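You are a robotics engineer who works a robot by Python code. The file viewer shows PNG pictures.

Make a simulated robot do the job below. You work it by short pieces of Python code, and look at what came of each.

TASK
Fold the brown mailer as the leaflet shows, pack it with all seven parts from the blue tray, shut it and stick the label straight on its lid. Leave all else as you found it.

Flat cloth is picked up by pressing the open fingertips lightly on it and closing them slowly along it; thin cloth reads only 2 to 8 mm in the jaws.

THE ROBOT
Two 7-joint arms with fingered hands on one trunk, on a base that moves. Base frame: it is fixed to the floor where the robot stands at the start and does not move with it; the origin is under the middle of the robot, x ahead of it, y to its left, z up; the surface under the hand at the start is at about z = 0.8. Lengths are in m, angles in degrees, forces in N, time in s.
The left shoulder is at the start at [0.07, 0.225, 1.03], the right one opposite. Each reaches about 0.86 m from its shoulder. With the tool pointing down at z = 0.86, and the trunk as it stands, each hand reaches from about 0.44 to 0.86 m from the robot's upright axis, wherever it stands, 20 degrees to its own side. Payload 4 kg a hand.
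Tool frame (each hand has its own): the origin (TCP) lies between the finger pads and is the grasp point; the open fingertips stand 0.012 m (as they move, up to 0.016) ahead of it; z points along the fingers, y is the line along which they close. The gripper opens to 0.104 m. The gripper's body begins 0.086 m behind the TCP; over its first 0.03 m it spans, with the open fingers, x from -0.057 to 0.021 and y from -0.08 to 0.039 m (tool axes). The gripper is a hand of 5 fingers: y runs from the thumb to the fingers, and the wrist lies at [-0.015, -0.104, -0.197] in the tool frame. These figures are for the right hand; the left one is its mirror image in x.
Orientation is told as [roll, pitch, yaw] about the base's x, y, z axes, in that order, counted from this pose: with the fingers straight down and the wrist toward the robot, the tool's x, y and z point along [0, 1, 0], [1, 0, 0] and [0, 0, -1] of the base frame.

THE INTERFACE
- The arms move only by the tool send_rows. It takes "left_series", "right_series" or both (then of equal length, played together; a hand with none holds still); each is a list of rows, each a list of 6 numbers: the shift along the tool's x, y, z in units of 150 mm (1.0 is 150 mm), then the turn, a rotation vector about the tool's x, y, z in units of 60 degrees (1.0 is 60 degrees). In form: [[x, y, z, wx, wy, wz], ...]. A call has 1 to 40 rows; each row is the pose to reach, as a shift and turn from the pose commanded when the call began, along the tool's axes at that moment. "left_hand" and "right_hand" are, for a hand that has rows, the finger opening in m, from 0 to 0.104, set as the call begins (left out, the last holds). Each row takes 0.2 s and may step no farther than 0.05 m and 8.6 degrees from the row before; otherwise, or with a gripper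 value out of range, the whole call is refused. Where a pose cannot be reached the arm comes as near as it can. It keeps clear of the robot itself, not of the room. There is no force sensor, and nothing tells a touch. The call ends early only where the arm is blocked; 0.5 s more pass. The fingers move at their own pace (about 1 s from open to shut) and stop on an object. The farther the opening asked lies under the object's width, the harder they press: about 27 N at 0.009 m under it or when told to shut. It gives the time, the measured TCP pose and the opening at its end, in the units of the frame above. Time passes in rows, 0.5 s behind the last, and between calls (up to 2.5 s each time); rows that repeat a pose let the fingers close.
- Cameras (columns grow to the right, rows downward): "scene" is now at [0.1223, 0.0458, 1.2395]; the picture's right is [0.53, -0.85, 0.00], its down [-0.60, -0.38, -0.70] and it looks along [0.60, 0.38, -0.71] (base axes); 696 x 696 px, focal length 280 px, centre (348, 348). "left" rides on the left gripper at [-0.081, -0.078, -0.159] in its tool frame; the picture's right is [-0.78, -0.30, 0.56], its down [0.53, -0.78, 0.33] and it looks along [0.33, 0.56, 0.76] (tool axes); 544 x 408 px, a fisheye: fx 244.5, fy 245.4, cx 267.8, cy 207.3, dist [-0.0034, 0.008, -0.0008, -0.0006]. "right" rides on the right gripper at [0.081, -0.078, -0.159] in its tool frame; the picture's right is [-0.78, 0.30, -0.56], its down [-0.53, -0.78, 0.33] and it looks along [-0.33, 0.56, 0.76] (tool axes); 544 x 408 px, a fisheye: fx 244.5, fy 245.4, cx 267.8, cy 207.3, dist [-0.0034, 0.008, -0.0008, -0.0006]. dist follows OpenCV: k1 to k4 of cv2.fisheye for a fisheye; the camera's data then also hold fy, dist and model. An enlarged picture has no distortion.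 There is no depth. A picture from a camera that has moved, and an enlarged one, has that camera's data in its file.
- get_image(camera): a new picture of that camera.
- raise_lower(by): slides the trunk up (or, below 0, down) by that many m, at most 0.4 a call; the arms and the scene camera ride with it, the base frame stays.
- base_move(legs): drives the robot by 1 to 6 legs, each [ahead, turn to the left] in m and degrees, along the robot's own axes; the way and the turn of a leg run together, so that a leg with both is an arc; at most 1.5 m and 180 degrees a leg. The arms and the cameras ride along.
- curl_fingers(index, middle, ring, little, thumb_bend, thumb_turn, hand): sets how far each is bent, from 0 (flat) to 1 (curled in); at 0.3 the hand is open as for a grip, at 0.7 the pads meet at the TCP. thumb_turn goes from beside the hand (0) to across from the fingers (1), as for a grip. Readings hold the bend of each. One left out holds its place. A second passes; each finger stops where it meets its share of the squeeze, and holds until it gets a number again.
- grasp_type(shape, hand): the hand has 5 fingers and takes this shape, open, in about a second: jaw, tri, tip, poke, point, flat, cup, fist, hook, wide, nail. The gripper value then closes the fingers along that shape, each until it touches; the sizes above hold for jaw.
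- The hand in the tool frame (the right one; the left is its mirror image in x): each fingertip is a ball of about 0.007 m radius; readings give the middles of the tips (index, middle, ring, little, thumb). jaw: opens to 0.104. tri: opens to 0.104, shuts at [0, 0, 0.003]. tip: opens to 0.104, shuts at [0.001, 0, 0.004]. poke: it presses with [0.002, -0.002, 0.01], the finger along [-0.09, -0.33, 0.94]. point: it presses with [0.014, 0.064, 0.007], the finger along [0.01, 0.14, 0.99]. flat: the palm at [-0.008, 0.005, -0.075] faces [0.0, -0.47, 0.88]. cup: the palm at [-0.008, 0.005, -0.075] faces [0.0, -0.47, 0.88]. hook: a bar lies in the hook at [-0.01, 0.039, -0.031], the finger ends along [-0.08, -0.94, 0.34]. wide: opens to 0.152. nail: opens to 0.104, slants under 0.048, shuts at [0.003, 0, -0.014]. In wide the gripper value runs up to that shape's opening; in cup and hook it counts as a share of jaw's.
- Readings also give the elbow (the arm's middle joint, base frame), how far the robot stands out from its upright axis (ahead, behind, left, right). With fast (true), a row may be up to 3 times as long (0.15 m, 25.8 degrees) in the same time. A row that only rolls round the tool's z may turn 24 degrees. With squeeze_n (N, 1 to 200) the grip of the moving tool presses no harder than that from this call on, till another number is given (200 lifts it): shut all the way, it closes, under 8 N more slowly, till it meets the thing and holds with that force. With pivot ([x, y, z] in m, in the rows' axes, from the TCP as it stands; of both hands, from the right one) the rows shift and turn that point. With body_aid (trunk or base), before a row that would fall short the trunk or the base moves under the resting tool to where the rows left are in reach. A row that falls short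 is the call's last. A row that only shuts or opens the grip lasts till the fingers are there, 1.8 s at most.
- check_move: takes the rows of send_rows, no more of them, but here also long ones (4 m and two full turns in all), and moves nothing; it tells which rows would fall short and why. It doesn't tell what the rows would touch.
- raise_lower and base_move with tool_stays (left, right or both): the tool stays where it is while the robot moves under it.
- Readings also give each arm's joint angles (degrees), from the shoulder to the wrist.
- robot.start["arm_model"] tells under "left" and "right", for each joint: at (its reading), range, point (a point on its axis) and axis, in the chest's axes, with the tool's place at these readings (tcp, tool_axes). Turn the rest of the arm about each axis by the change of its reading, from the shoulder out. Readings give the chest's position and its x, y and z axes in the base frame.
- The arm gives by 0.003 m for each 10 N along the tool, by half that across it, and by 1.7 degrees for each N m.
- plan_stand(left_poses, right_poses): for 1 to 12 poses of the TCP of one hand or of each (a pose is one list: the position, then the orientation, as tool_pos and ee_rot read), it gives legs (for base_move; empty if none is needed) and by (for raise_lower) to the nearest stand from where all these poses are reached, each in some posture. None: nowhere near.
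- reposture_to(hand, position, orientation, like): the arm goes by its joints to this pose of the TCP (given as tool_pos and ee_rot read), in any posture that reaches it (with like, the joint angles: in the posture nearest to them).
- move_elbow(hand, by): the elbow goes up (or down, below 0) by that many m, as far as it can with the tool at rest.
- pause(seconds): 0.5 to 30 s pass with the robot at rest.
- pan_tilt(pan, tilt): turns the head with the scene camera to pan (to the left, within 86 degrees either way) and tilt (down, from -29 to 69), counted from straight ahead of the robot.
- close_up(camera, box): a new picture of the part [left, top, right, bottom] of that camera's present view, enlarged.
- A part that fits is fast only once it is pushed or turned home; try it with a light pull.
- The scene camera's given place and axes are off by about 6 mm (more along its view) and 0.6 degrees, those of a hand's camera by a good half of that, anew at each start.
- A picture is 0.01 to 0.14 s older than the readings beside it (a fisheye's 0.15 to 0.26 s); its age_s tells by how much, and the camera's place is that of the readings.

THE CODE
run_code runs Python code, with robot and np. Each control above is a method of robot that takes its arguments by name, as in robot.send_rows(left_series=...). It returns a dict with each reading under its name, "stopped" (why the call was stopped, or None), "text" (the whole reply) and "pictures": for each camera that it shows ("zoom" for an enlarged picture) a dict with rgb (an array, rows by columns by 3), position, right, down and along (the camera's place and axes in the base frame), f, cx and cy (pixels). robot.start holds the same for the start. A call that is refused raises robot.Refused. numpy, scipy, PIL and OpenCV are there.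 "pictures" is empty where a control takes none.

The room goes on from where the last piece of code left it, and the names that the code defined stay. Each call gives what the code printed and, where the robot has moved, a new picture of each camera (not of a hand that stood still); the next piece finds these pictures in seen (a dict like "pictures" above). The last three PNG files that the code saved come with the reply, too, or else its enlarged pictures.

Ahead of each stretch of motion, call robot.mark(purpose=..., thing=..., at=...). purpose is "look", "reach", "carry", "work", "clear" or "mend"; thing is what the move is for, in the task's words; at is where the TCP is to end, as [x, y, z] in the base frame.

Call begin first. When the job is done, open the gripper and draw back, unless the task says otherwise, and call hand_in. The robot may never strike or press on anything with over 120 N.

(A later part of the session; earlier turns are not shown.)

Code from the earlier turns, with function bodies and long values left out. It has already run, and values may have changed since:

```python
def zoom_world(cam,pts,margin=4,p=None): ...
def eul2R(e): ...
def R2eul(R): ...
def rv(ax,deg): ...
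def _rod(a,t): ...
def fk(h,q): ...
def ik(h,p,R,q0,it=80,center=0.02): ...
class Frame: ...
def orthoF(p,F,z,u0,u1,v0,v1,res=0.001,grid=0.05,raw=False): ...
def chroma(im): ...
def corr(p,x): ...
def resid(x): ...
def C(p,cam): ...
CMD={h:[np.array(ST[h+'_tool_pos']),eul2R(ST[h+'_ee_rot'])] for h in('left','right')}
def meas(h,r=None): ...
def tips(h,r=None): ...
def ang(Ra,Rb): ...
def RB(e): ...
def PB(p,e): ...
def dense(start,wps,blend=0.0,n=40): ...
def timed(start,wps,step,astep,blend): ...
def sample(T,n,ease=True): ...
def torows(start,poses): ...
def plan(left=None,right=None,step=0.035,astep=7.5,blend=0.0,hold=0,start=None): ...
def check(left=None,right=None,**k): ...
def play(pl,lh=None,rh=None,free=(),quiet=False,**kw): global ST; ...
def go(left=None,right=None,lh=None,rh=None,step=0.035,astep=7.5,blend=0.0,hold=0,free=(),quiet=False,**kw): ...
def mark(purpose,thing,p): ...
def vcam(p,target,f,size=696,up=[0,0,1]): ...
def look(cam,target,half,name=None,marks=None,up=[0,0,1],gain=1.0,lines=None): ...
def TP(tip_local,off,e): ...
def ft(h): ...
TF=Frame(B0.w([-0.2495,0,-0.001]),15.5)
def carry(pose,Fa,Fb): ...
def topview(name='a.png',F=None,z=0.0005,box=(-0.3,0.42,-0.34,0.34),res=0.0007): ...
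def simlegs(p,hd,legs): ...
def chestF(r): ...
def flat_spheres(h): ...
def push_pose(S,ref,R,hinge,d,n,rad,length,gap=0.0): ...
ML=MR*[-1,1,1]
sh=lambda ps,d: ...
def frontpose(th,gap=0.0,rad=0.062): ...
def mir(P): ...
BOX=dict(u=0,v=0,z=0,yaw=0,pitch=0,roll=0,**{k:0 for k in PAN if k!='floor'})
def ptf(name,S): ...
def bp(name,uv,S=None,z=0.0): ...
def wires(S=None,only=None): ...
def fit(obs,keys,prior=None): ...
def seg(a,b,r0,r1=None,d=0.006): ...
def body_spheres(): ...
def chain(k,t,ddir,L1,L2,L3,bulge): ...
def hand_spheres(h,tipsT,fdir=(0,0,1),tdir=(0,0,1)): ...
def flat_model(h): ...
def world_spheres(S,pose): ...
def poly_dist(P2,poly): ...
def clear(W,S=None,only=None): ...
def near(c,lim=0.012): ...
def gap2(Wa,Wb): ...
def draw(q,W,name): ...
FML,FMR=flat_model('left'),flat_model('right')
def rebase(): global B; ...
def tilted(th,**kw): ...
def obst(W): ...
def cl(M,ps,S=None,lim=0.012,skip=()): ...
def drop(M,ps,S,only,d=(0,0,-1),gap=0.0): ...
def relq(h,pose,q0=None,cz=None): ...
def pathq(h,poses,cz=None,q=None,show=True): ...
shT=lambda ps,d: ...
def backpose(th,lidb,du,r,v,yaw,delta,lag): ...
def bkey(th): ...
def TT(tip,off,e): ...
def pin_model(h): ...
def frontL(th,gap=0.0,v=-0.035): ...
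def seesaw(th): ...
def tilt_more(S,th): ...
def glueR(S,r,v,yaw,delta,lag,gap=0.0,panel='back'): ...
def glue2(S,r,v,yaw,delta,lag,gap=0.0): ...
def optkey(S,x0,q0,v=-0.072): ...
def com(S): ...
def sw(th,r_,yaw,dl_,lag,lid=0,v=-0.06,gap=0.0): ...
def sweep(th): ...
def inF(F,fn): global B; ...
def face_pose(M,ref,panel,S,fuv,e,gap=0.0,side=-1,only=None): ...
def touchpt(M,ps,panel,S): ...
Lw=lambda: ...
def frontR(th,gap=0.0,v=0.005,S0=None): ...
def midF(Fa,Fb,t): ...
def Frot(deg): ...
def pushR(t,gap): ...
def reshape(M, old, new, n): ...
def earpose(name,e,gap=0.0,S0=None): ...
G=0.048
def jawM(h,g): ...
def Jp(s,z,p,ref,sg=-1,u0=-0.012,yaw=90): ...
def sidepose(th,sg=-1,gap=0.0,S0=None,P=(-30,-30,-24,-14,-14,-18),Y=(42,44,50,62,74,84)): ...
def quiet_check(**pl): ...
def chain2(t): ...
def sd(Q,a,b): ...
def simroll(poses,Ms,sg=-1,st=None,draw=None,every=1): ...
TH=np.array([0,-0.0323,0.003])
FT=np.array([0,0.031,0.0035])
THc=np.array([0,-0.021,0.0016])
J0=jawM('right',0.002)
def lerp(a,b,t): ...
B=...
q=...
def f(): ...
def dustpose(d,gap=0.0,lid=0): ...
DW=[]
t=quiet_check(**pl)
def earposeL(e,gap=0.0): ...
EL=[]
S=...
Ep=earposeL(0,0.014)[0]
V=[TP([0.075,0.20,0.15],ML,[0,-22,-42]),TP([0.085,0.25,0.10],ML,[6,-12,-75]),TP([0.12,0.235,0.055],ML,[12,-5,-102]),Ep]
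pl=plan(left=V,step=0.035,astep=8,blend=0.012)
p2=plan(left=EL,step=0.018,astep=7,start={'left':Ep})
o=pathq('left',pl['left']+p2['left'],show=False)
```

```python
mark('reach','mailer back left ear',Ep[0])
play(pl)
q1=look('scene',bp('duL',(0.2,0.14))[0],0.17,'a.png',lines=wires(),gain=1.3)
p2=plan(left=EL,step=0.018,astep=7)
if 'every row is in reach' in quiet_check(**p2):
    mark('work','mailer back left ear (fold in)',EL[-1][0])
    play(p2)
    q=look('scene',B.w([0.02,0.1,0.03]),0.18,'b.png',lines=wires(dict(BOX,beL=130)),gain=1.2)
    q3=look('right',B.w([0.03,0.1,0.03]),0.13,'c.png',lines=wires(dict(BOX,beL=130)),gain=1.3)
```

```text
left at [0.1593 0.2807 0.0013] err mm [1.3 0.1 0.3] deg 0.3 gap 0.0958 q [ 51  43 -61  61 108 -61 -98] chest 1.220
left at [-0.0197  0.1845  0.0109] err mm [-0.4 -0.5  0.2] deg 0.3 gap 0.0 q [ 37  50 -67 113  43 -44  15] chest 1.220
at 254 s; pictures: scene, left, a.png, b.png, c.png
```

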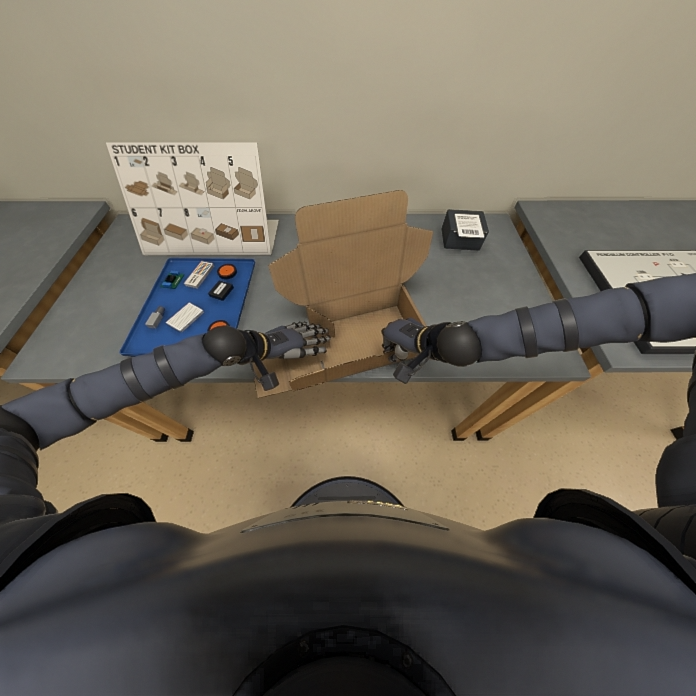

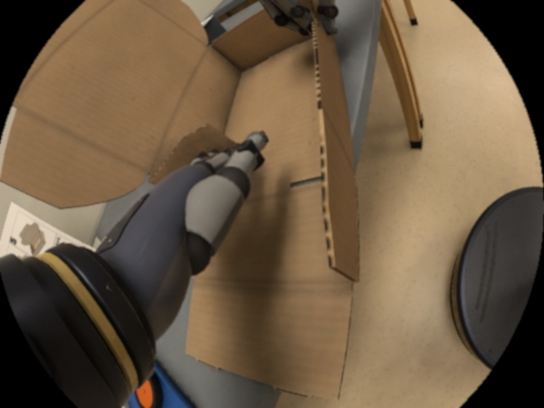

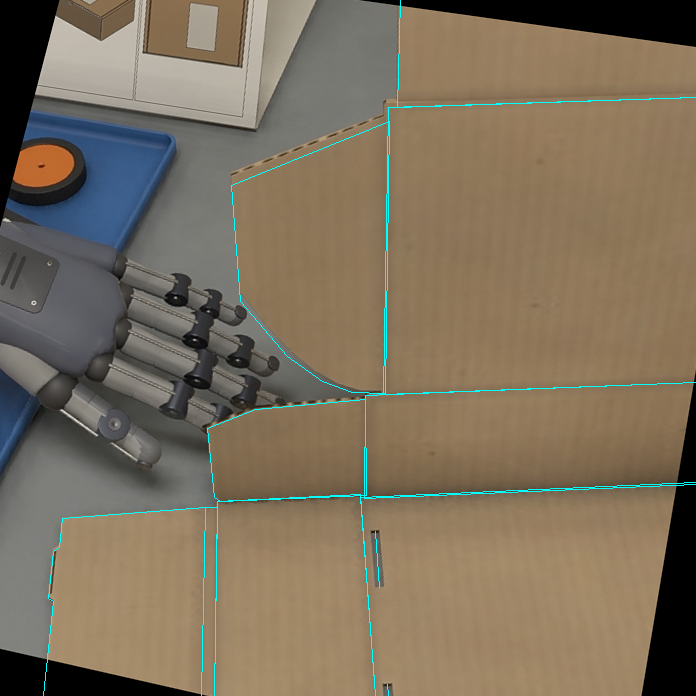

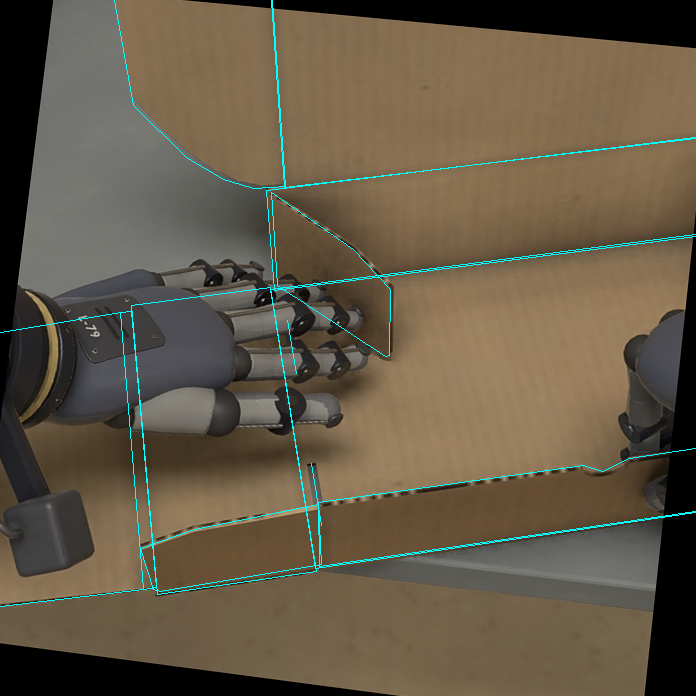

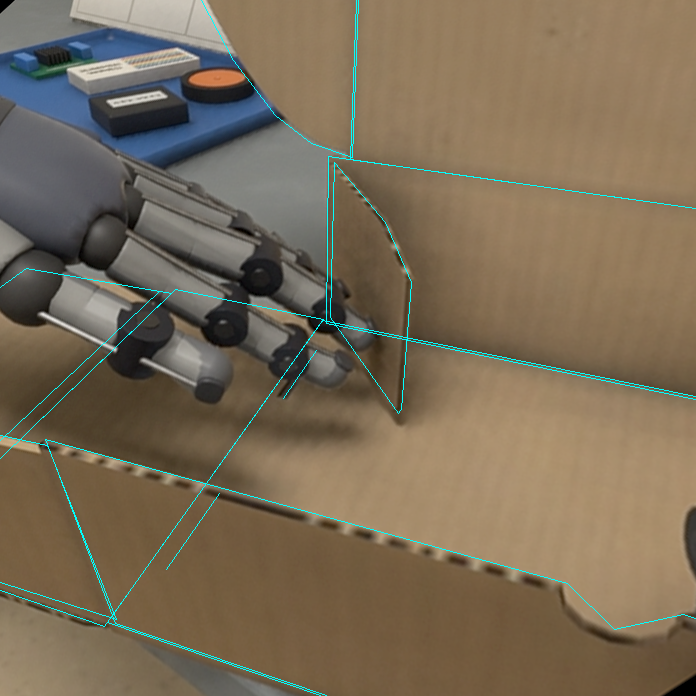

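```python
BOX.update(beL=87,duL=5,lid=-2)
E=[]
for e in (0,20,45,70,90,110,122,133):
    ps,S=earpose('feL',e);E.append(ps);print(e,touchpt(FML,ps,'feL',S),cl(FML,ps,S,0.02),round(gap2(world_spheres(FML,ps),world_spheres(J0,CMD['right'])),3))
Er=earpose('feL',0,0.012)[0]
V=[earposeL(108)[0],TP([0.018,0.16,0.042],ML,[0,-6,-74]),TP([-0.03,0.235,0.05],ML,[4,-10,-72]),TP([-0.11,0.245,0.045],ML,[10,-14,-62]),TP([-0.128,0.205,0.04],ML,[13,-15,-54]),Er]
pl=plan(left=V,step=0.035,astep=8,blend=0.012);print([cl(FML,b,None,0.015) for b in pl['left']])
p2=plan(left=E,step=0.018,astep=7,start={'left':Er})
o=pathq('left',pl['left']+p2['left'],show=False);print(np.array([x[0] for x in o[::2]]).round().astype(int),max(x[1] for x in o))
print(quiet_check(left=pl['left']+p2['left']))
```

```text
0 (41, [-0.129, 0.193]) {'feL': 0} 0.179
20 (41, [-0.133, 0.2]) {'feL': 0} 0.181
45 (19, [-0.125, 0.186]) {'feL': 0} 0.174
70 (19, [-0.127, 0.189]) {'feL': 0} 0.158
90 (19, [-0.129, 0.191]) {'feL': 0, 'beL': 20} 0.14
110 (19, [-0.129, 0.195]) {'feL': 0, 'beL': 16} 0.119
122 (19, [-0.129, 0.197]) {'feL': 0, 'beL': 20} 0.105
133 (0, [-0.118, 0.175]) {'front': 19, 'feL': 0} 0.093
[{'beL': -9}, {'beL': -8}, {'beL': 4}, {}, {}, {}, {}, {}, {}, {}, {'feL': 15}, {'feL': 12}, {'feL': 11}]
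[[ 39  53 -68 112  50 -41   8]
 [ 40  62 -71 111  69 -33 -14]
 [ 31  73 -70 118  65 -22 -14]
 [  7  80 -56 126  26 -13  19]
 [-32  74 -30 134 -24 -22  55]
 [-29  58 -42 137 -36 -40  51]
 [-23  47 -50 135 -39 -50  47]
 [-17  51 -52 135 -34 -51  46]
 [-10  55 -53 135 -27 -52  40]
 [ -3  57 -55 135 -21 -52  32]
 [  4  59 -57 132 -15 -48  23]
 [ 11  60 -60 130 -10 -43  12]
 [ 20  60 -64 125  -2 -36   1]
 [ 32  59 -72 120  13 -27 -14]
 [ 40  58 -79 116  24 -22 -24]] 6.040451513830385e-16
every row is in reach
at 254 s; pictures: scene
```

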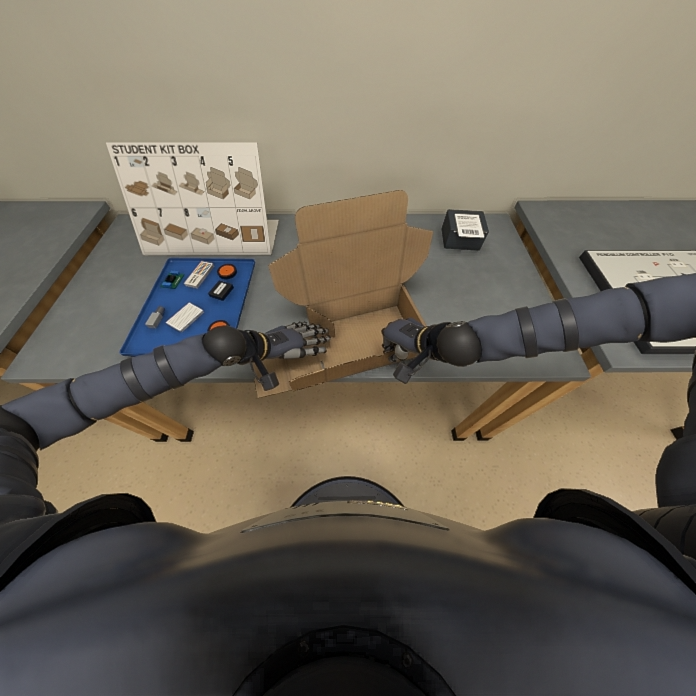

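```python
mark('reach','mailer front left ear',Er[0])
play(pl)
q1=look('scene',B.w([-0.02,0.14,0.03]),0.16,'a.png',lines=wires(),gain=1.3)
p2=plan(left=E,step=0.018,astep=7)
if 'every row is in reach' in quiet_check(**p2):
    mark('work','mailer front left ear (fold in)',E[-1][0])
    play(p2)
    q=look('scene',B.w([-0.02,0.1,0.03]),0.18,'b.png',lines=wires(dict(BOX,feL=130)),gain=1.2)
    q3=look('right',B.w([-0.02,0.1,0.03]),0.13,'c.png',lines=wires(dict(BOX,feL=130)),gain=1.3)
```

```text
left at [-0.1897  0.2445 -0.0164] err mm [-0.2 -0.7 -0.9] deg 0.0 gap 0.0 q [-31  42 -41 134 -36 -45  38] chest 1.220
left at [0.005  0.1916 0.025 ] err mm [ 1.1 -0.5 -1. ] deg 0.2 gap 0.0 q [ 36  57 -73 116  28 -23 -30] chest 1.220
at 261 s; pictures: scene, left, a.png, b.png, c.png
```

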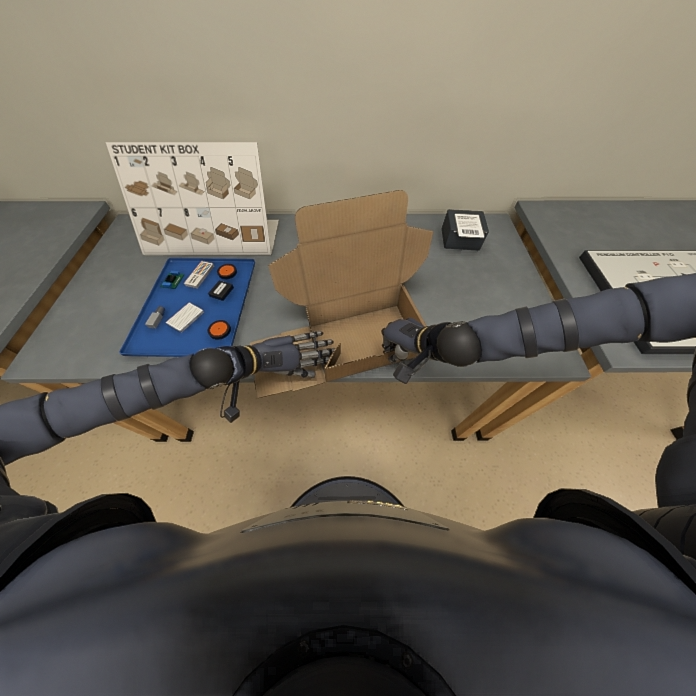

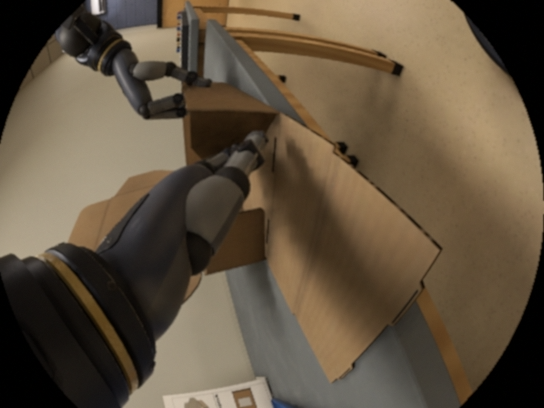

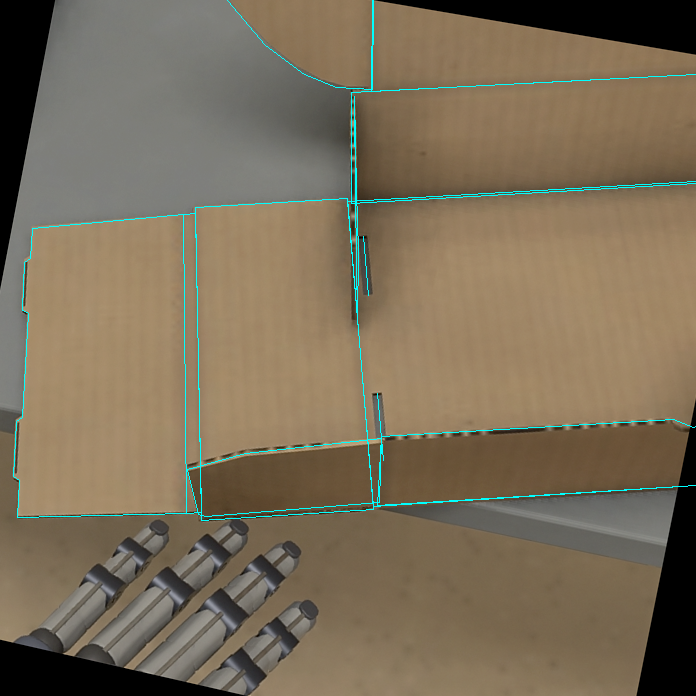

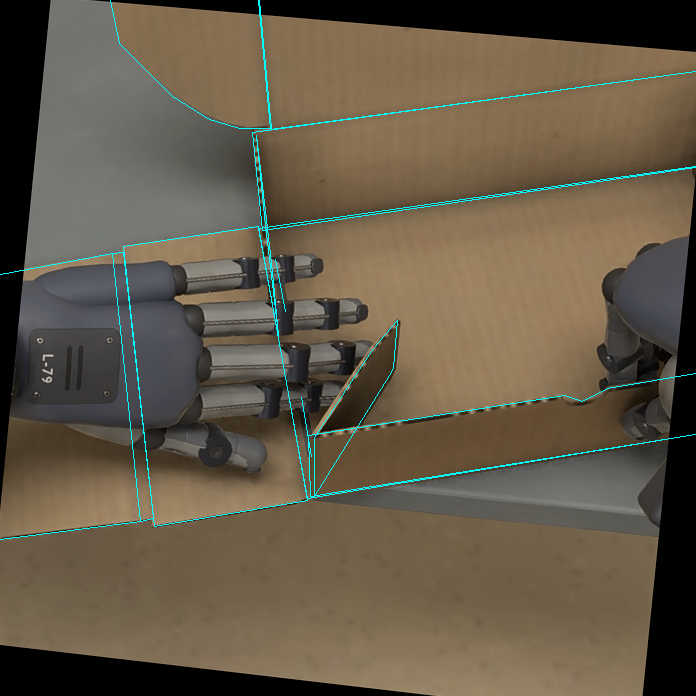

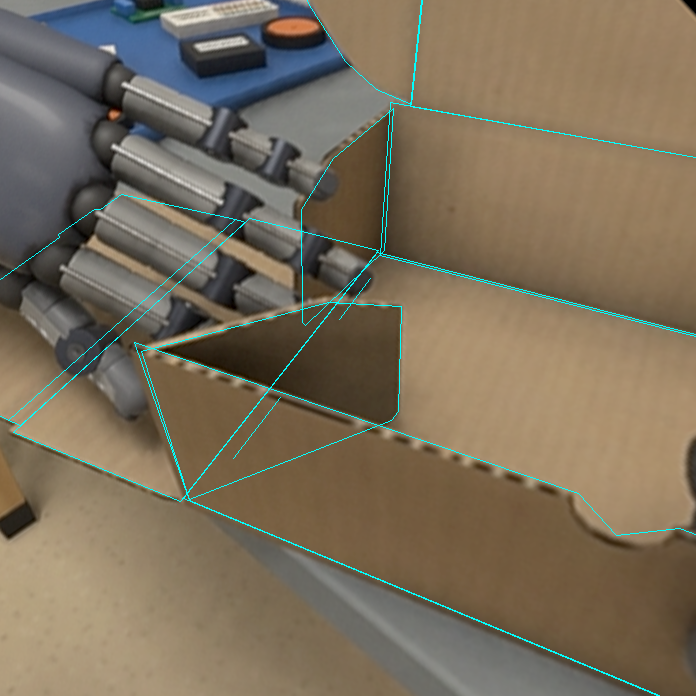

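```python
BOX.update(feL=87)
def sideposeL(th,gap=0.0,P=(-30,-28,-20,-8,-8,-14),Y=(42,44,52,66,80,90)):
    S=dict(BOX,outL=th);K=[0,15,30,50,70,92]
    u=np.interp(th,K,[-0.074,-0.073,-0.069,-0.060,-0.05,-0.04]);r=np.interp(th,K,[0.071,0.070,0.067,0.063,0.062,0.06])
    return face_pose(FML,ML,'outL',S,(u,0.133+r),[0,np.interp(th,K,P),-np.interp(th,K,Y)],gap,only=['outL','spL','inL']),S
Su=sideposeL(0,gap=0.008)[0];Sf=sh(Su,[-0.04,0.005,0.0]);St=sh(Sf,[-0.002,0,0.045])
WP=[earpose('feL',108)[0],earpose('feL',86,0.008)[0],TP([-0.075,0.19,0.05],ML,[20,-16,-64]),St,Sf,Su]
pl=plan(left=WP,step=0.035,blend=0.008);print([cl(FML,b,None,0.02) for b in pl['left']][3:]);print(quiet_check(**pl))
o=pathq('left',pl['left'],show=False);q0=o[-1][0];print(q0.round())
JL=jawM('left',G)
JWL=[Jp(0.236,0.088,-44,FT,1),Jp(0.197,0.112,-47,FT,1),Jp(0.160,0.127,-47,FT,1),Jp(0.126,0.123,-46,FT,1),Jp(0.150,0.061,-45,TH,1),Jp(0.143,0.053,-35,TH,1),Jp(0.142,0.041,-12,TH,1),Jp(0.142,0.034,-1,TH,1)]
for P,Y in (((-30,-30,-24,-14,-14,-18),(42,44,50,62,74,84)),((-30,-28,-20,-8,-8,-14),(42,44,52,66,80,90))):
    SW=[sideposeL(th,P=P,Y=Y)[0] for th in (0,8,15,30,45,60,75,91)]
    print([cl(FML,w,dict(BOX,outL=t),0.02) for w,t in zip(SW,(0,8,15,30,45,60,75,91))])
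    p1=plan(left=SW,step=0.014,astep=6,start={'left':Su})['left'];Rb3=PB([-0.012,0.322,0.06],[0,-32,-90])
    p2=plan(left=[TP([-0.035,0.19,0.05],ML,[0,-24,-88]),Rb3]+JWL,step=0.03,start={'left':SW[-1]})['left']
    o=pathq('left',p1+p2,q=q0,show=False);print(np.array([x[0] for x in o[::3]]+[o[-1][0]]).round().astype(int),max(x[1] for x in o))
print([cl(jawM('left',0.104),Rb3,dict(BOX,outL=54),0.05)],[obst(world_spheres(JL,w)) for w in JWL[:2]])
```

```text
[{'feL': 6}, {'feL': 15}, {}, {}, {}, {}, {}, {}, {}, {'inL': 19}, {'outL': 17, 'spL': 16, 'inL': 13}, {'outL': 10, 'spL': 11, 'inL': 9}, {'outL': 8, 'spL': 8, 'inL': 7, 'table': 11}]
every row is in reach
[-37.  25. -17. 110. -49.  -0.  58.]
[{'outL': 1, 'spL': 1, 'inL': 0, 'table': 11}, {'outL': 0, 'spL': 0, 'inL': 1, 'table': 10}, {'outL': 0, 'spL': 2, 'inL': 3, 'table': 12}, {'outL': 0, 'spL': 7, 'inL': 9, 'table': 18}, {'outL': 0, 'spL': 9, 'inL': 11}, {'outL': 0, 'spL': 8, 'inL': 12}, {'feL': 16, 'outL': 0, 'spL': 10, 'inL': 16}, {'feL': -1, 'outL': 0, 'spL': 12, 'inL': 18}]
[[ -37   26  -18  111  -48   -1   58]
 [ -30   46  -29  120  -39  -14   63]
 [  -1   67  -55  126  -12  -21   55]
 [  34   71  -82  123   25  -14   26]
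 [  79   63 -129  114   58    5    2]
 [  77   63 -132  103   24   23   30]
 [  67   74 -110   98   -1   40   53]
 [  51   67  -91   95    7   45   47]
 [  50   61  -85  100    4   35   52]
 [  57   52  -92   99   -6   22   63]
 [  87   41 -125  102  -18    7   92]
 [ 103   21 -145   99  -10    3  104]
 [ 103   21 -145   99  -10    3  104]] 8.095594557686835e-16
[{'outL': 1, 'spL': 1, 'inL': 0, 'table': 11}, {'outL': 0, 'spL': 0, 'inL': 1, 'table': 10}, {'outL': 0, 'spL': 1, 'inL': 2, 'table': 12}, {'outL': 0, 'spL': 7, 'inL': 8, 'table': 18}, {'outL': 0, 'spL': 7, 'inL': 9}, {'outL': 0, 'spL': 7, 'inL': 10}, {'feL': 16, 'outL': 0, 'spL': 11, 'inL': 16}, {'feL': -1, 'outL': 0, 'spL': 12, 'inL': 19}]
[[-37  26 -18 111 -48  -2  58]
 [-28  49 -33 121 -36 -17  63]
 [  4  68 -58 128  -4 -24  49]
 [ 36  72 -80 126  40 -22  13]
 [ 50  68 -88 116  90 -21 -38]
 [ 36  66 -72 108 114 -27 -70]
 [  6  64 -33  99 132 -45 -94]
 [  0  48 -12  95 125 -61 -90]
 [  3  33  -9  98 114 -63 -81]
 [  9  25 -15  97 101 -59 -75]
 [ 18  29 -29 101  79 -58 -51]
 [ 30  28 -42 100  62 -68 -32]
 [ 33  28 -45  99  61 -69 -29]] 5.583926462459252e-16
[{'inL': 44, 'table': 19}] [{'tray': np.float64(0.06690990319252492), 'leaflet': np.float64(0.35571540745784896)}, {'tray': np.float64(0.08826805026012616), 'leaflet': np.float64(0.35159266896258734)}]
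at 261 s; pictures: scene
```

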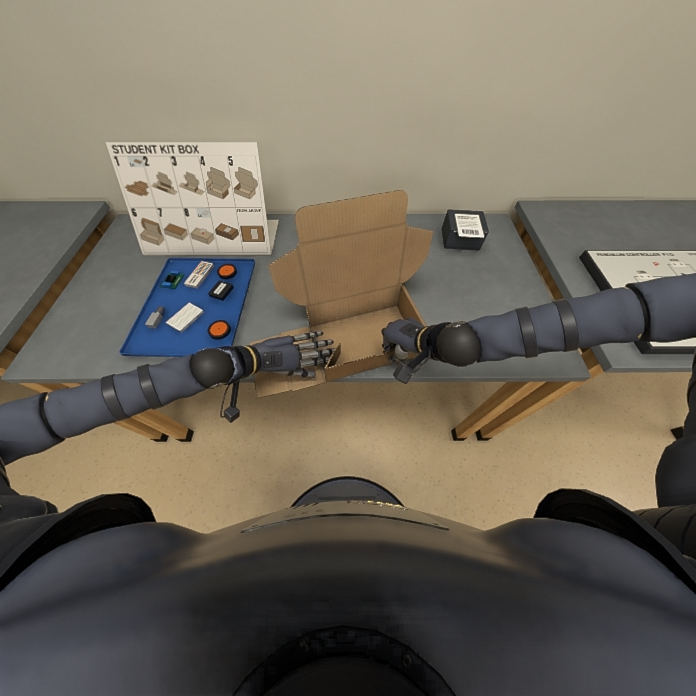

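```python
mark('reach','mailer left side wall (from below)',Su[0])
play(pl)
q=look('scene',B.w([-0.02,0.16,0.02]),0.16,'a.png',lines=wires(),gain=1.2)
q2=look('left',B.w([-0.07,0.19,0.0]),0.07,'b.png',lines=wires(None,['outL','inL','front','feL']),gain=1.4)
print(B.l(tips('left')).round(4))
SW=[sideposeL(th)[0] for th in (0,8,15,30,45,60,75,91)]
p1=plan(left=SW,step=0.014,astep=6);print(quiet_check(**p1))
```

```text
left at [-0.1415  0.2504 -0.0881] err mm [ 0.6 -0.3  0.4] deg 0.3 gap 0.0 q [-37  25 -17 110 -36   0  45] chest 1.219
[[-0.0969  0.1949 -0.0228]
 [-0.0748  0.2033 -0.0182]
 [-0.066   0.2258 -0.0183]
 [-0.0701  0.2593 -0.0182]
 [-0.1495  0.2036 -0.0196]]
every row is in reach
at 265 s; pictures: scene, left, a.png, b.png
```

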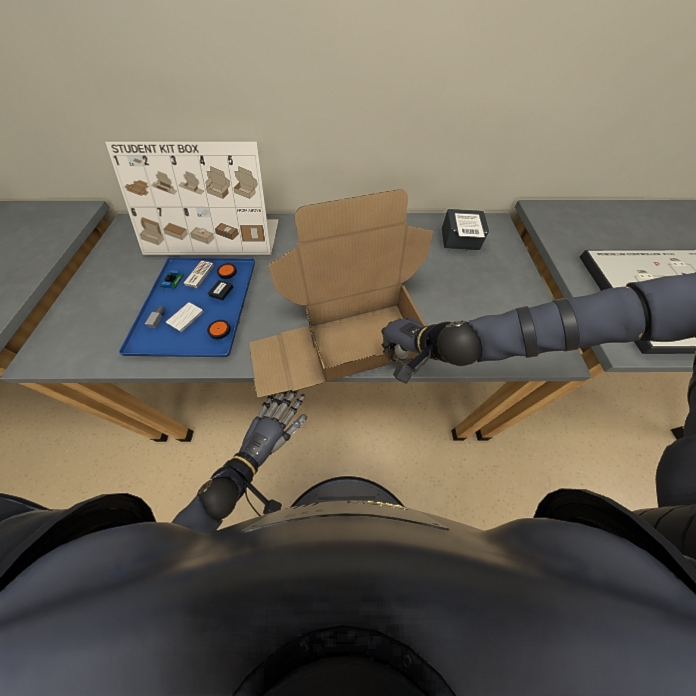

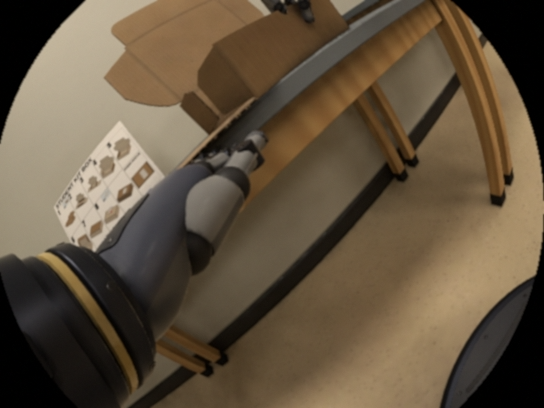

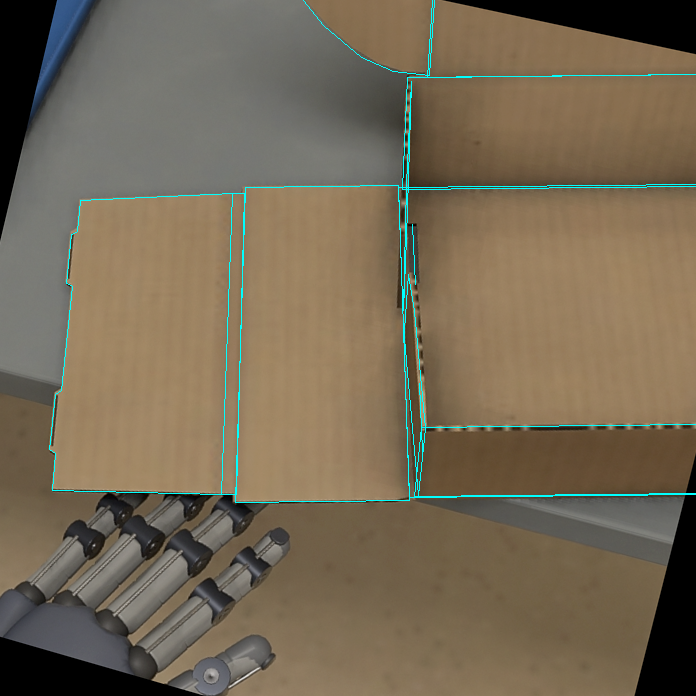

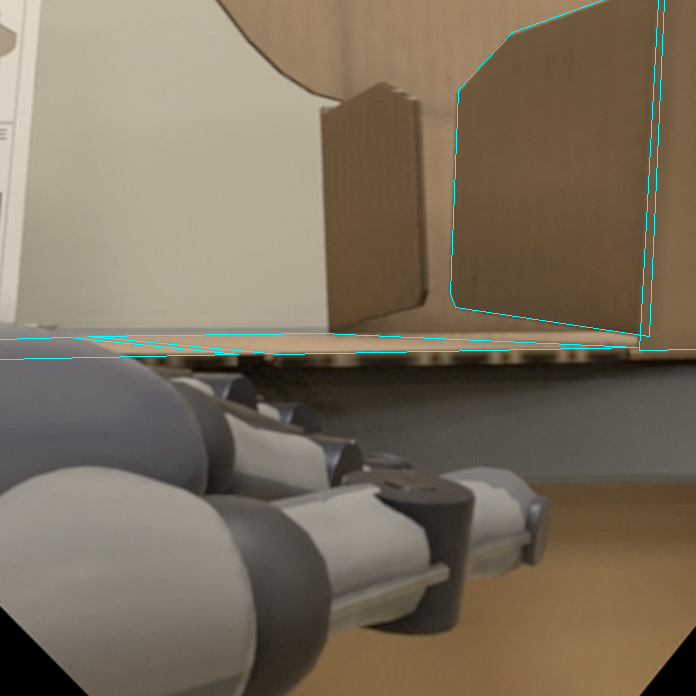

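```python
mark('work','mailer left side wall (fold up)',SW[-1][0])
play(p1)
S=dict(BOX,outL=90,beL=90,feL=90)
q=look('scene',B.w([-0.0,0.11,0.06]),0.18,'a.png',lines=wires(S),gain=1.2)
q2=look('right',B.w([0,0.13,0.07]),0.14,'b.png',lines=wires(S,['outL','inL','front','feL','beL']),gain=1.3)
Rb3=PB([-0.012,0.322,0.062],[0,-32,-90])
pl=plan(left=[sideposeL(72)[0],TP([-0.035,0.19,0.05],ML,[0,-24,-88]),Rb3],step=0.03,blend=0.01)
print([cl(FML,b,dict(BOX,outL=54),0.02) for b in pl['left']][2:],quiet_check(**pl))
```

```text
left at [-0.0521  0.2423  0.0172] err mm [0.  0.4 1.5] deg 0.2 gap 0.0 q [ 44  65 -80 111 104 -26 -56] chest 1.219
[{'outL': -7, 'spL': -3, 'inL': 1}, {'outL': -3, 'spL': 3, 'inL': 7}, {'outL': 5, 'spL': 4, 'inL': 5}, {'spL': 17, 'inL': 2}, {'inL': 0}, {'inL': -1}, {'inL': 4}] every row is in reach
at 269 s; pictures: scene, left, a.png, b.png
```

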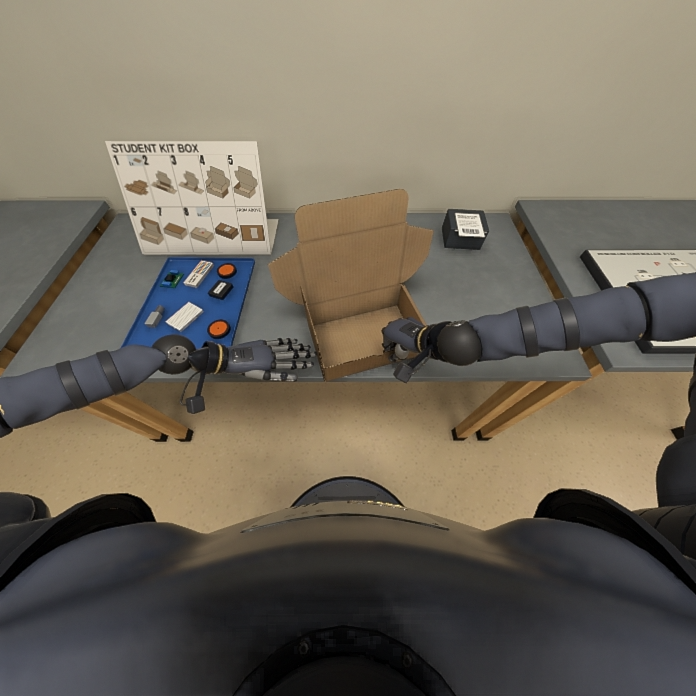

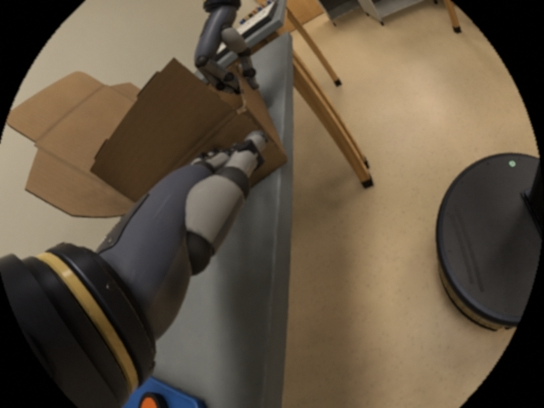

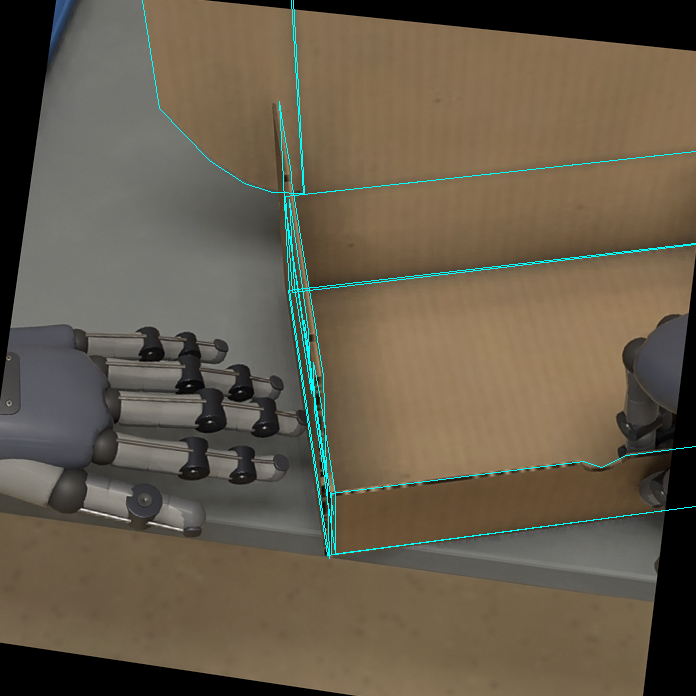

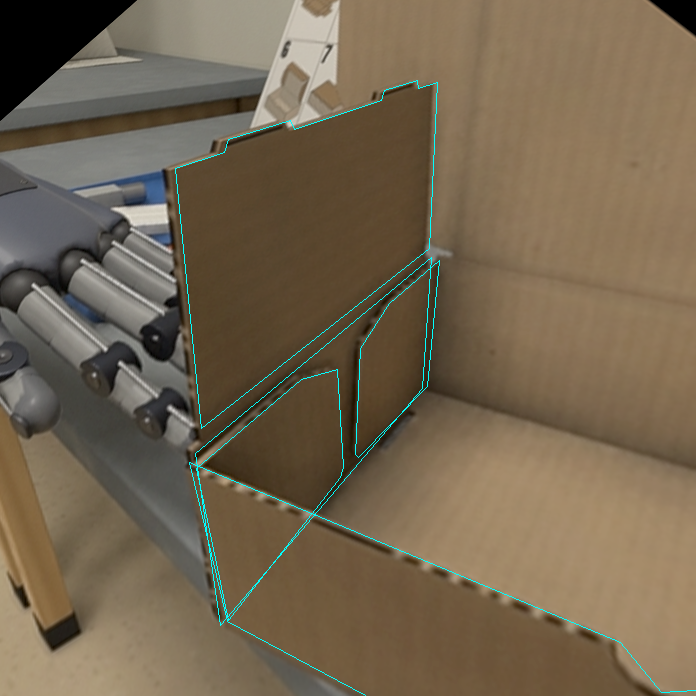

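```python
Rb3=PB([-0.012,0.334,0.06],[0,-32,-90])
pl=plan(left=[sideposeL(72)[0],TP([-0.035,0.192,0.047],ML,[0,-22,-88]),Rb3],step=0.03,blend=0.01)
p2=plan(left=JWL[:6],step=0.014,astep=5,blend=0.003,start={'left':Rb3})
t=quiet_check(left=pl['left']+p2['left']);print(t)
if 'every row is in reach' in t:
    mark('reach','mailer left inner side panel',JWL[0][0])
    play(pl)
    ST=robot.grasp_type(shape='jaw',hand='left');print(ST['left_fingertips'])
    q=look('scene',B.w([-0.0,0.17,0.06]),0.2,'a.png',lines=wires(dict(BOX,outL=54)),gain=1.2)
    mark('work','mailer left inner side panel (roll over)',JWL[5][0])
    play(plan(left=JWL[:6],step=0.014,astep=5,blend=0.003),lh=G);print(ST['left_fingertips'],B.l(tips('left')).round(4))
    S=dict(BOX,outL=89,spL=49,inL=42,beL=88,feL=90)
    q=look('scene',B.w([-0.0,0.11,0.06]),0.17,'b.png',lines=wires(S,['outL','inL','front','back']),gain=1.2)
    q2=look('right',B.w([0,0.11,0.06]),0.13,'c.png',lines=wires(S,['outL','inL']),gain=1.3)
```

```text
every row is in reach
left at [-0.0121  0.3343  0.0611] err mm [-0.1  0.3  1.1] deg 0.2 gap 0.0 q [  19   73  -50   96  154  -48 -108] chest 1.220
[[-0.0059, 0.0594, 0.0024], [0.0111, 0.0651, 0.0027], [0.0286, 0.0633, -0.0017], [0.0442, 0.0575, -0.0203], [-0.0084, -0.0513, 0.0041]]
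left at [-0.0124  0.1171  0.0751] err mm [-0.4 -1.2  1.1] deg 0.2 gap 0.0485 q [ 31  46 -55 100 117 -32 -72] chest 1.220
[[-0.0059, 0.0306, 0.0041], [0.0114, 0.0317, 0.0039], [0.0264, 0.032, 0.0014], [0.0432, 0.0341, -0.0119], [0.0004, -0.0321, 0.0022]] [[-0.0182  0.0897  0.0893]
 [-0.0009  0.0889  0.0901]
 [ 0.0141  0.0901  0.0923]
 [ 0.0309  0.0961  0.1044]
 [-0.012   0.1421  0.0548]]
at 277 s; pictures: scene, left, a.png, b.png, c.png
```

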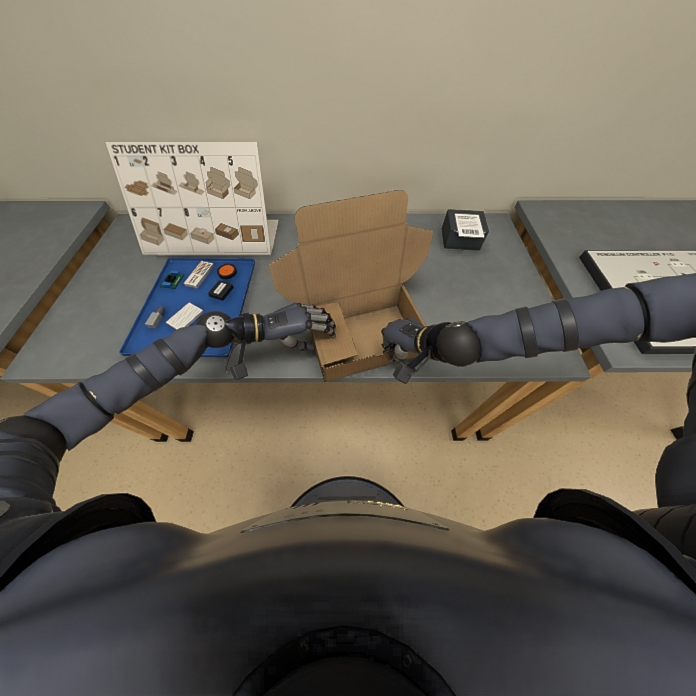

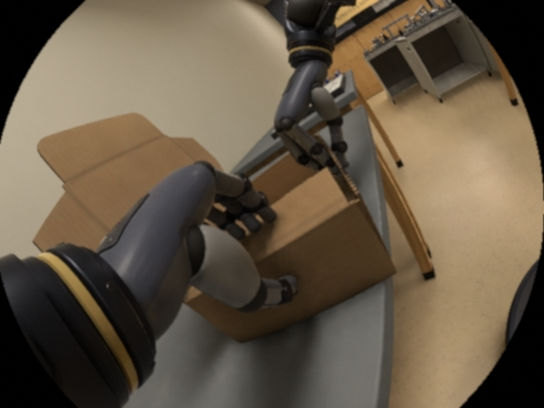

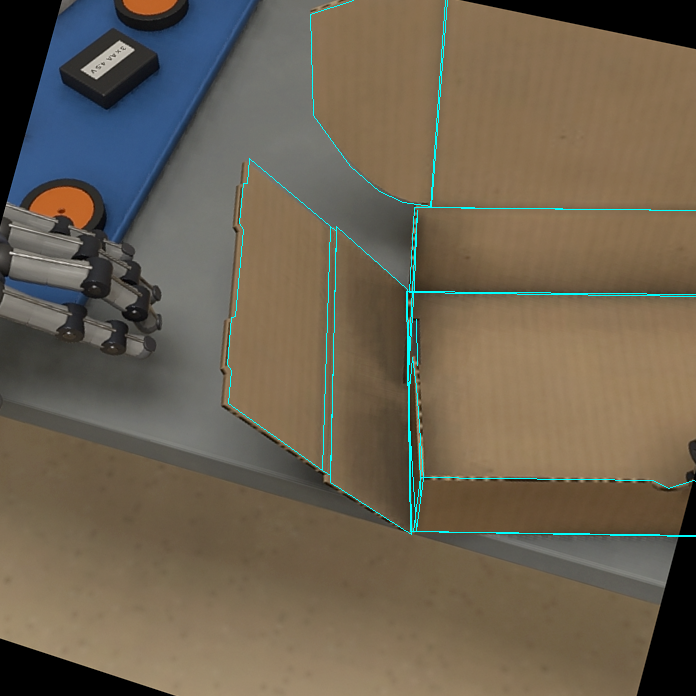

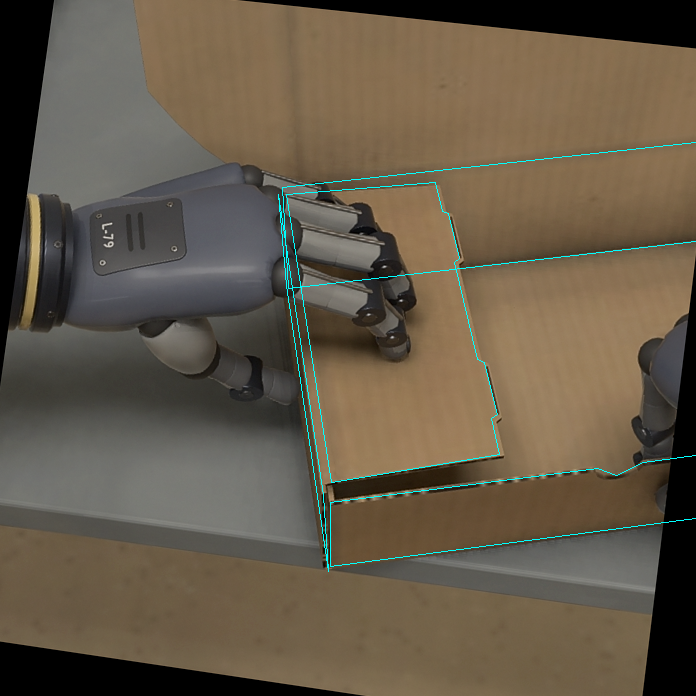

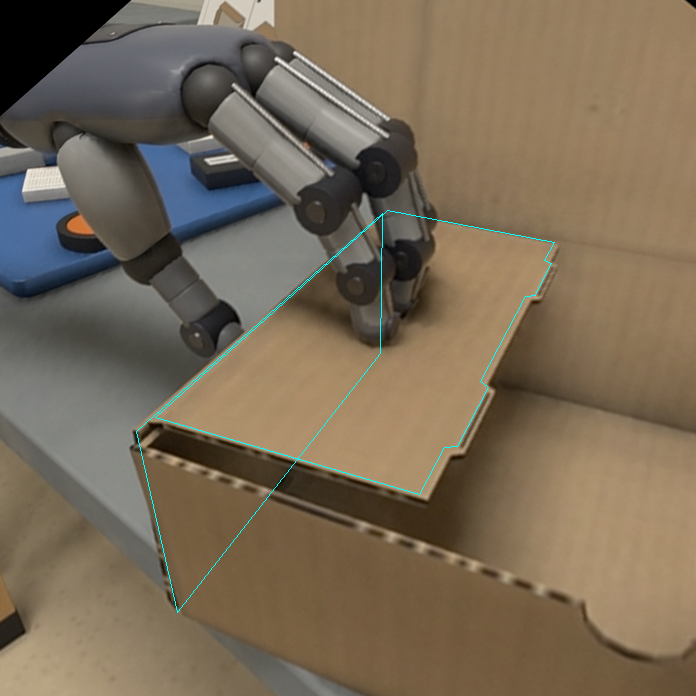

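```python
JW2=[Jp(0.1425,0.048,-24,TH,1),Jp(0.1425,0.041,-12,TH,1),Jp(0.143,0.035,-2,TH,1)]
pl=plan(left=JW2,step=0.012,astep=5)
A=PB([-0.012,0.121,0.029],[0,0,-90]);Bq=PB([-0.012,0.122,0.0215],[0,1,-90])
t=quiet_check(left=pl['left']+[A,Bq]);print(t)
if 'every row is in reach' in t:
    play(pl)
    mark('work','mailer left inner side panel (press the tabs into the slots)',Bq[0])
    play({'left':[A,lerp(A,Bq,0.5),Bq]},lh=0.032);print(ST['left_bend'],B.l(tips('left')).round(4))
    go(left=[Bq],lh=0.0,squeeze_n=60);print(ST['left_bend'],B.l(tips('left')).round(4))
    q=look('scene',B.w([-0.0,0.12,0.04]),0.11,'a.png',lines=wires(None,['floor']),gain=1.3)
    q2=look('right',B.w([0,0.12,0.03]),0.10,'b.png',gain=1.5)
```

```text
every row is in reach
left at [-0.0118  0.1105  0.0402] err mm [ 0.2 -0.4  1.1] deg 0.2 gap 0.0481 q [ 57  39 -80 100  75 -46 -19] chest 1.220
left at [-0.0114  0.1206  0.0227] err mm [ 0.6 -1.4  1.2] deg 0.4 gap 0.0362 q [ 56  39 -81  99  74 -47 -19] chest 1.220
[0.56, 0.55, 0.56, 0.59, 0.58, 1.0] [[-0.0172  0.0956  0.0185]
 [-0.0002  0.095   0.0177]
 [ 0.0155  0.0963  0.0225]
 [ 0.031   0.0969  0.0346]
 [-0.0115  0.142   0.0204]]
left at [-0.0118  0.1215  0.0232] err mm [ 0.2 -0.5  1.7] deg 0.4 gap 0.0302 q [ 56  39 -81  99  74 -47 -19] chest 1.220
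[0.58, 0.58, 0.59, 0.61, 0.59, 1.0] [[-0.0179  0.0994  0.019 ]
 [-0.0011  0.0983  0.0203]
 [ 0.0147  0.0996  0.023 ]
 [ 0.0314  0.101   0.0351]
 [-0.0115  0.1401  0.0212]]
at 281 s; pictures: scene, left, a.png, b.png
```

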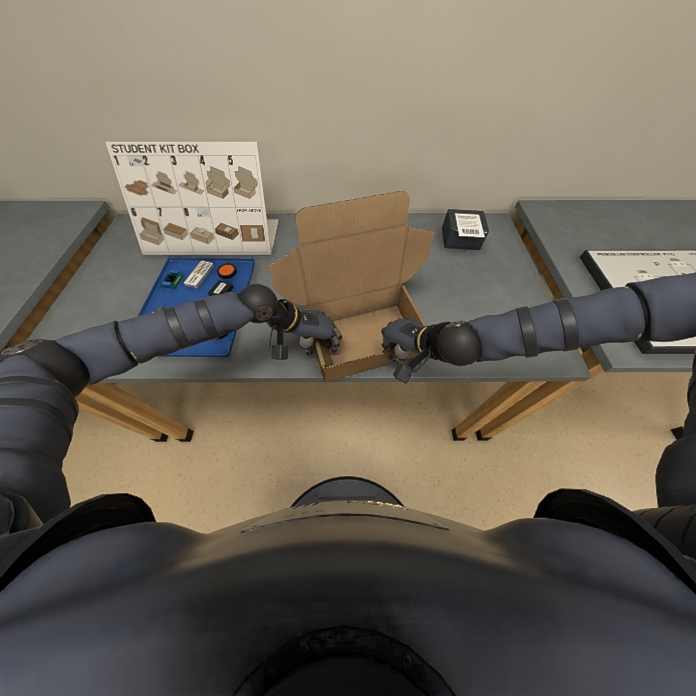

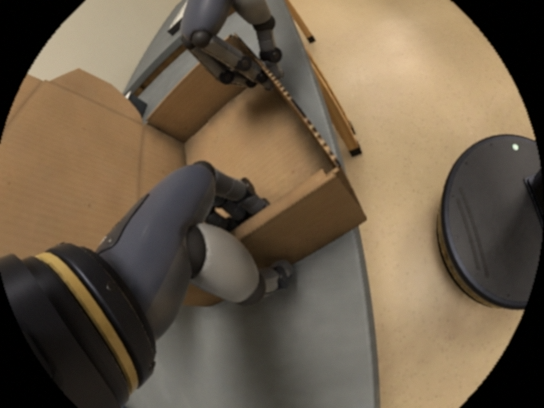

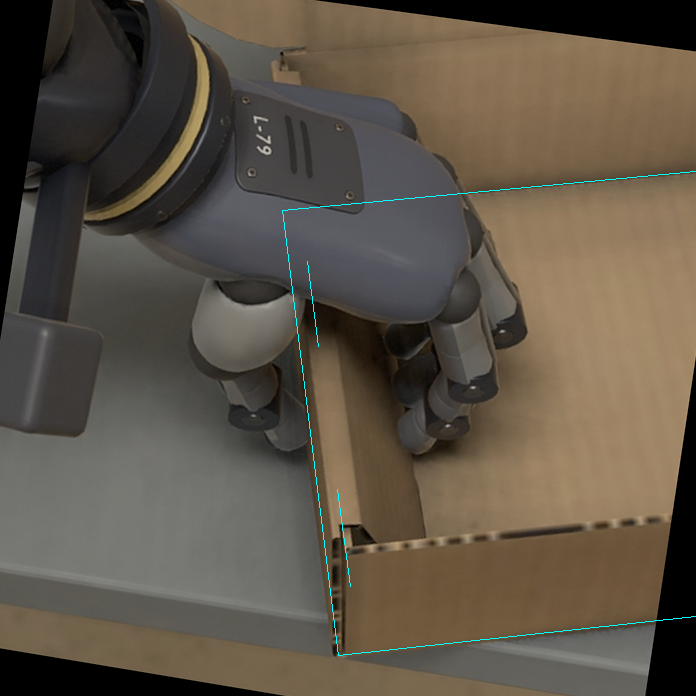

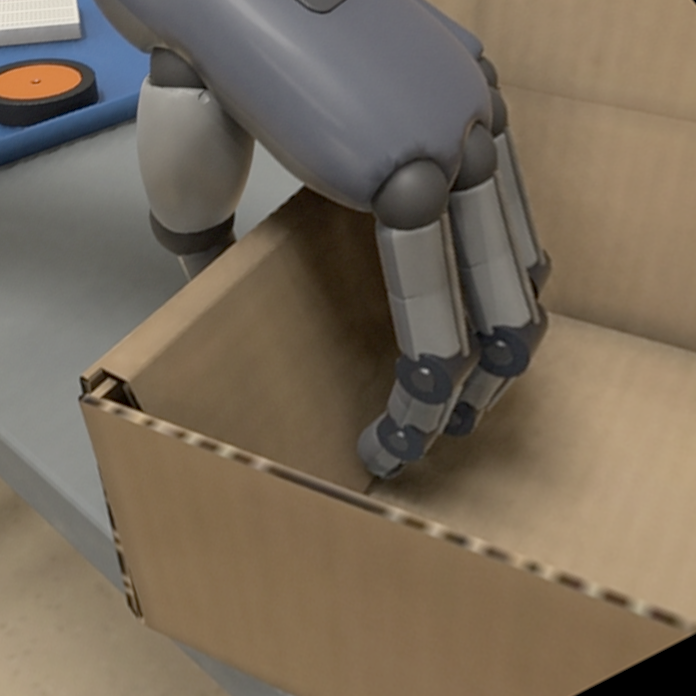

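```python
pl_=B.l(CMD['left'][0]+CMD['left'][1]@THc);print(pl_)
W=[TP(pl_+[0,dv,dz],THc,[0,p,-90]) for p,dv,dz in ((-3,0.002,0.001),(-8,0.004,0.001),(-13,0.0065,0.0005),(-17,0.008,0.0))]
pl=plan(left=W,step=0.01,astep=3,hold=1)
if 'every row is in reach' in quiet_check(**pl):
    play(pl,lh=0.0);T=B.l(tips('left'));print(ST['left_bend'],T.round(4),T[4,1]-T[:2,1].mean())
    q=look('scene',B.w([-0.0,0.125,0.04]),0.11,'a.png',lines=wires(None,['floor']),gain=1.3)
    q2=look('right',B.w([0,0.12,0.03]),0.10,'b.png',gain=1.5)
```

```text
[-0.012   0.143   0.0203]
left at [-0.0119  0.1313  0.0263] err mm [ 0.1 -0.1 -1.6] deg 1.6 gap 0.0159 q [ 47  46 -74 100  92 -32 -43] chest 1.220
[0.65, 0.65, 0.65, 0.65, 0.65, 1.0] [[-0.02    0.1168  0.0269]
 [-0.0011  0.1159  0.0272]
 [ 0.0144  0.1156  0.0315]
 [ 0.0297  0.1175  0.0424]
 [-0.013   0.1404  0.0223]] 0.02404033648856596
at 283 s; pictures: scene, left, a.png, b.png
```

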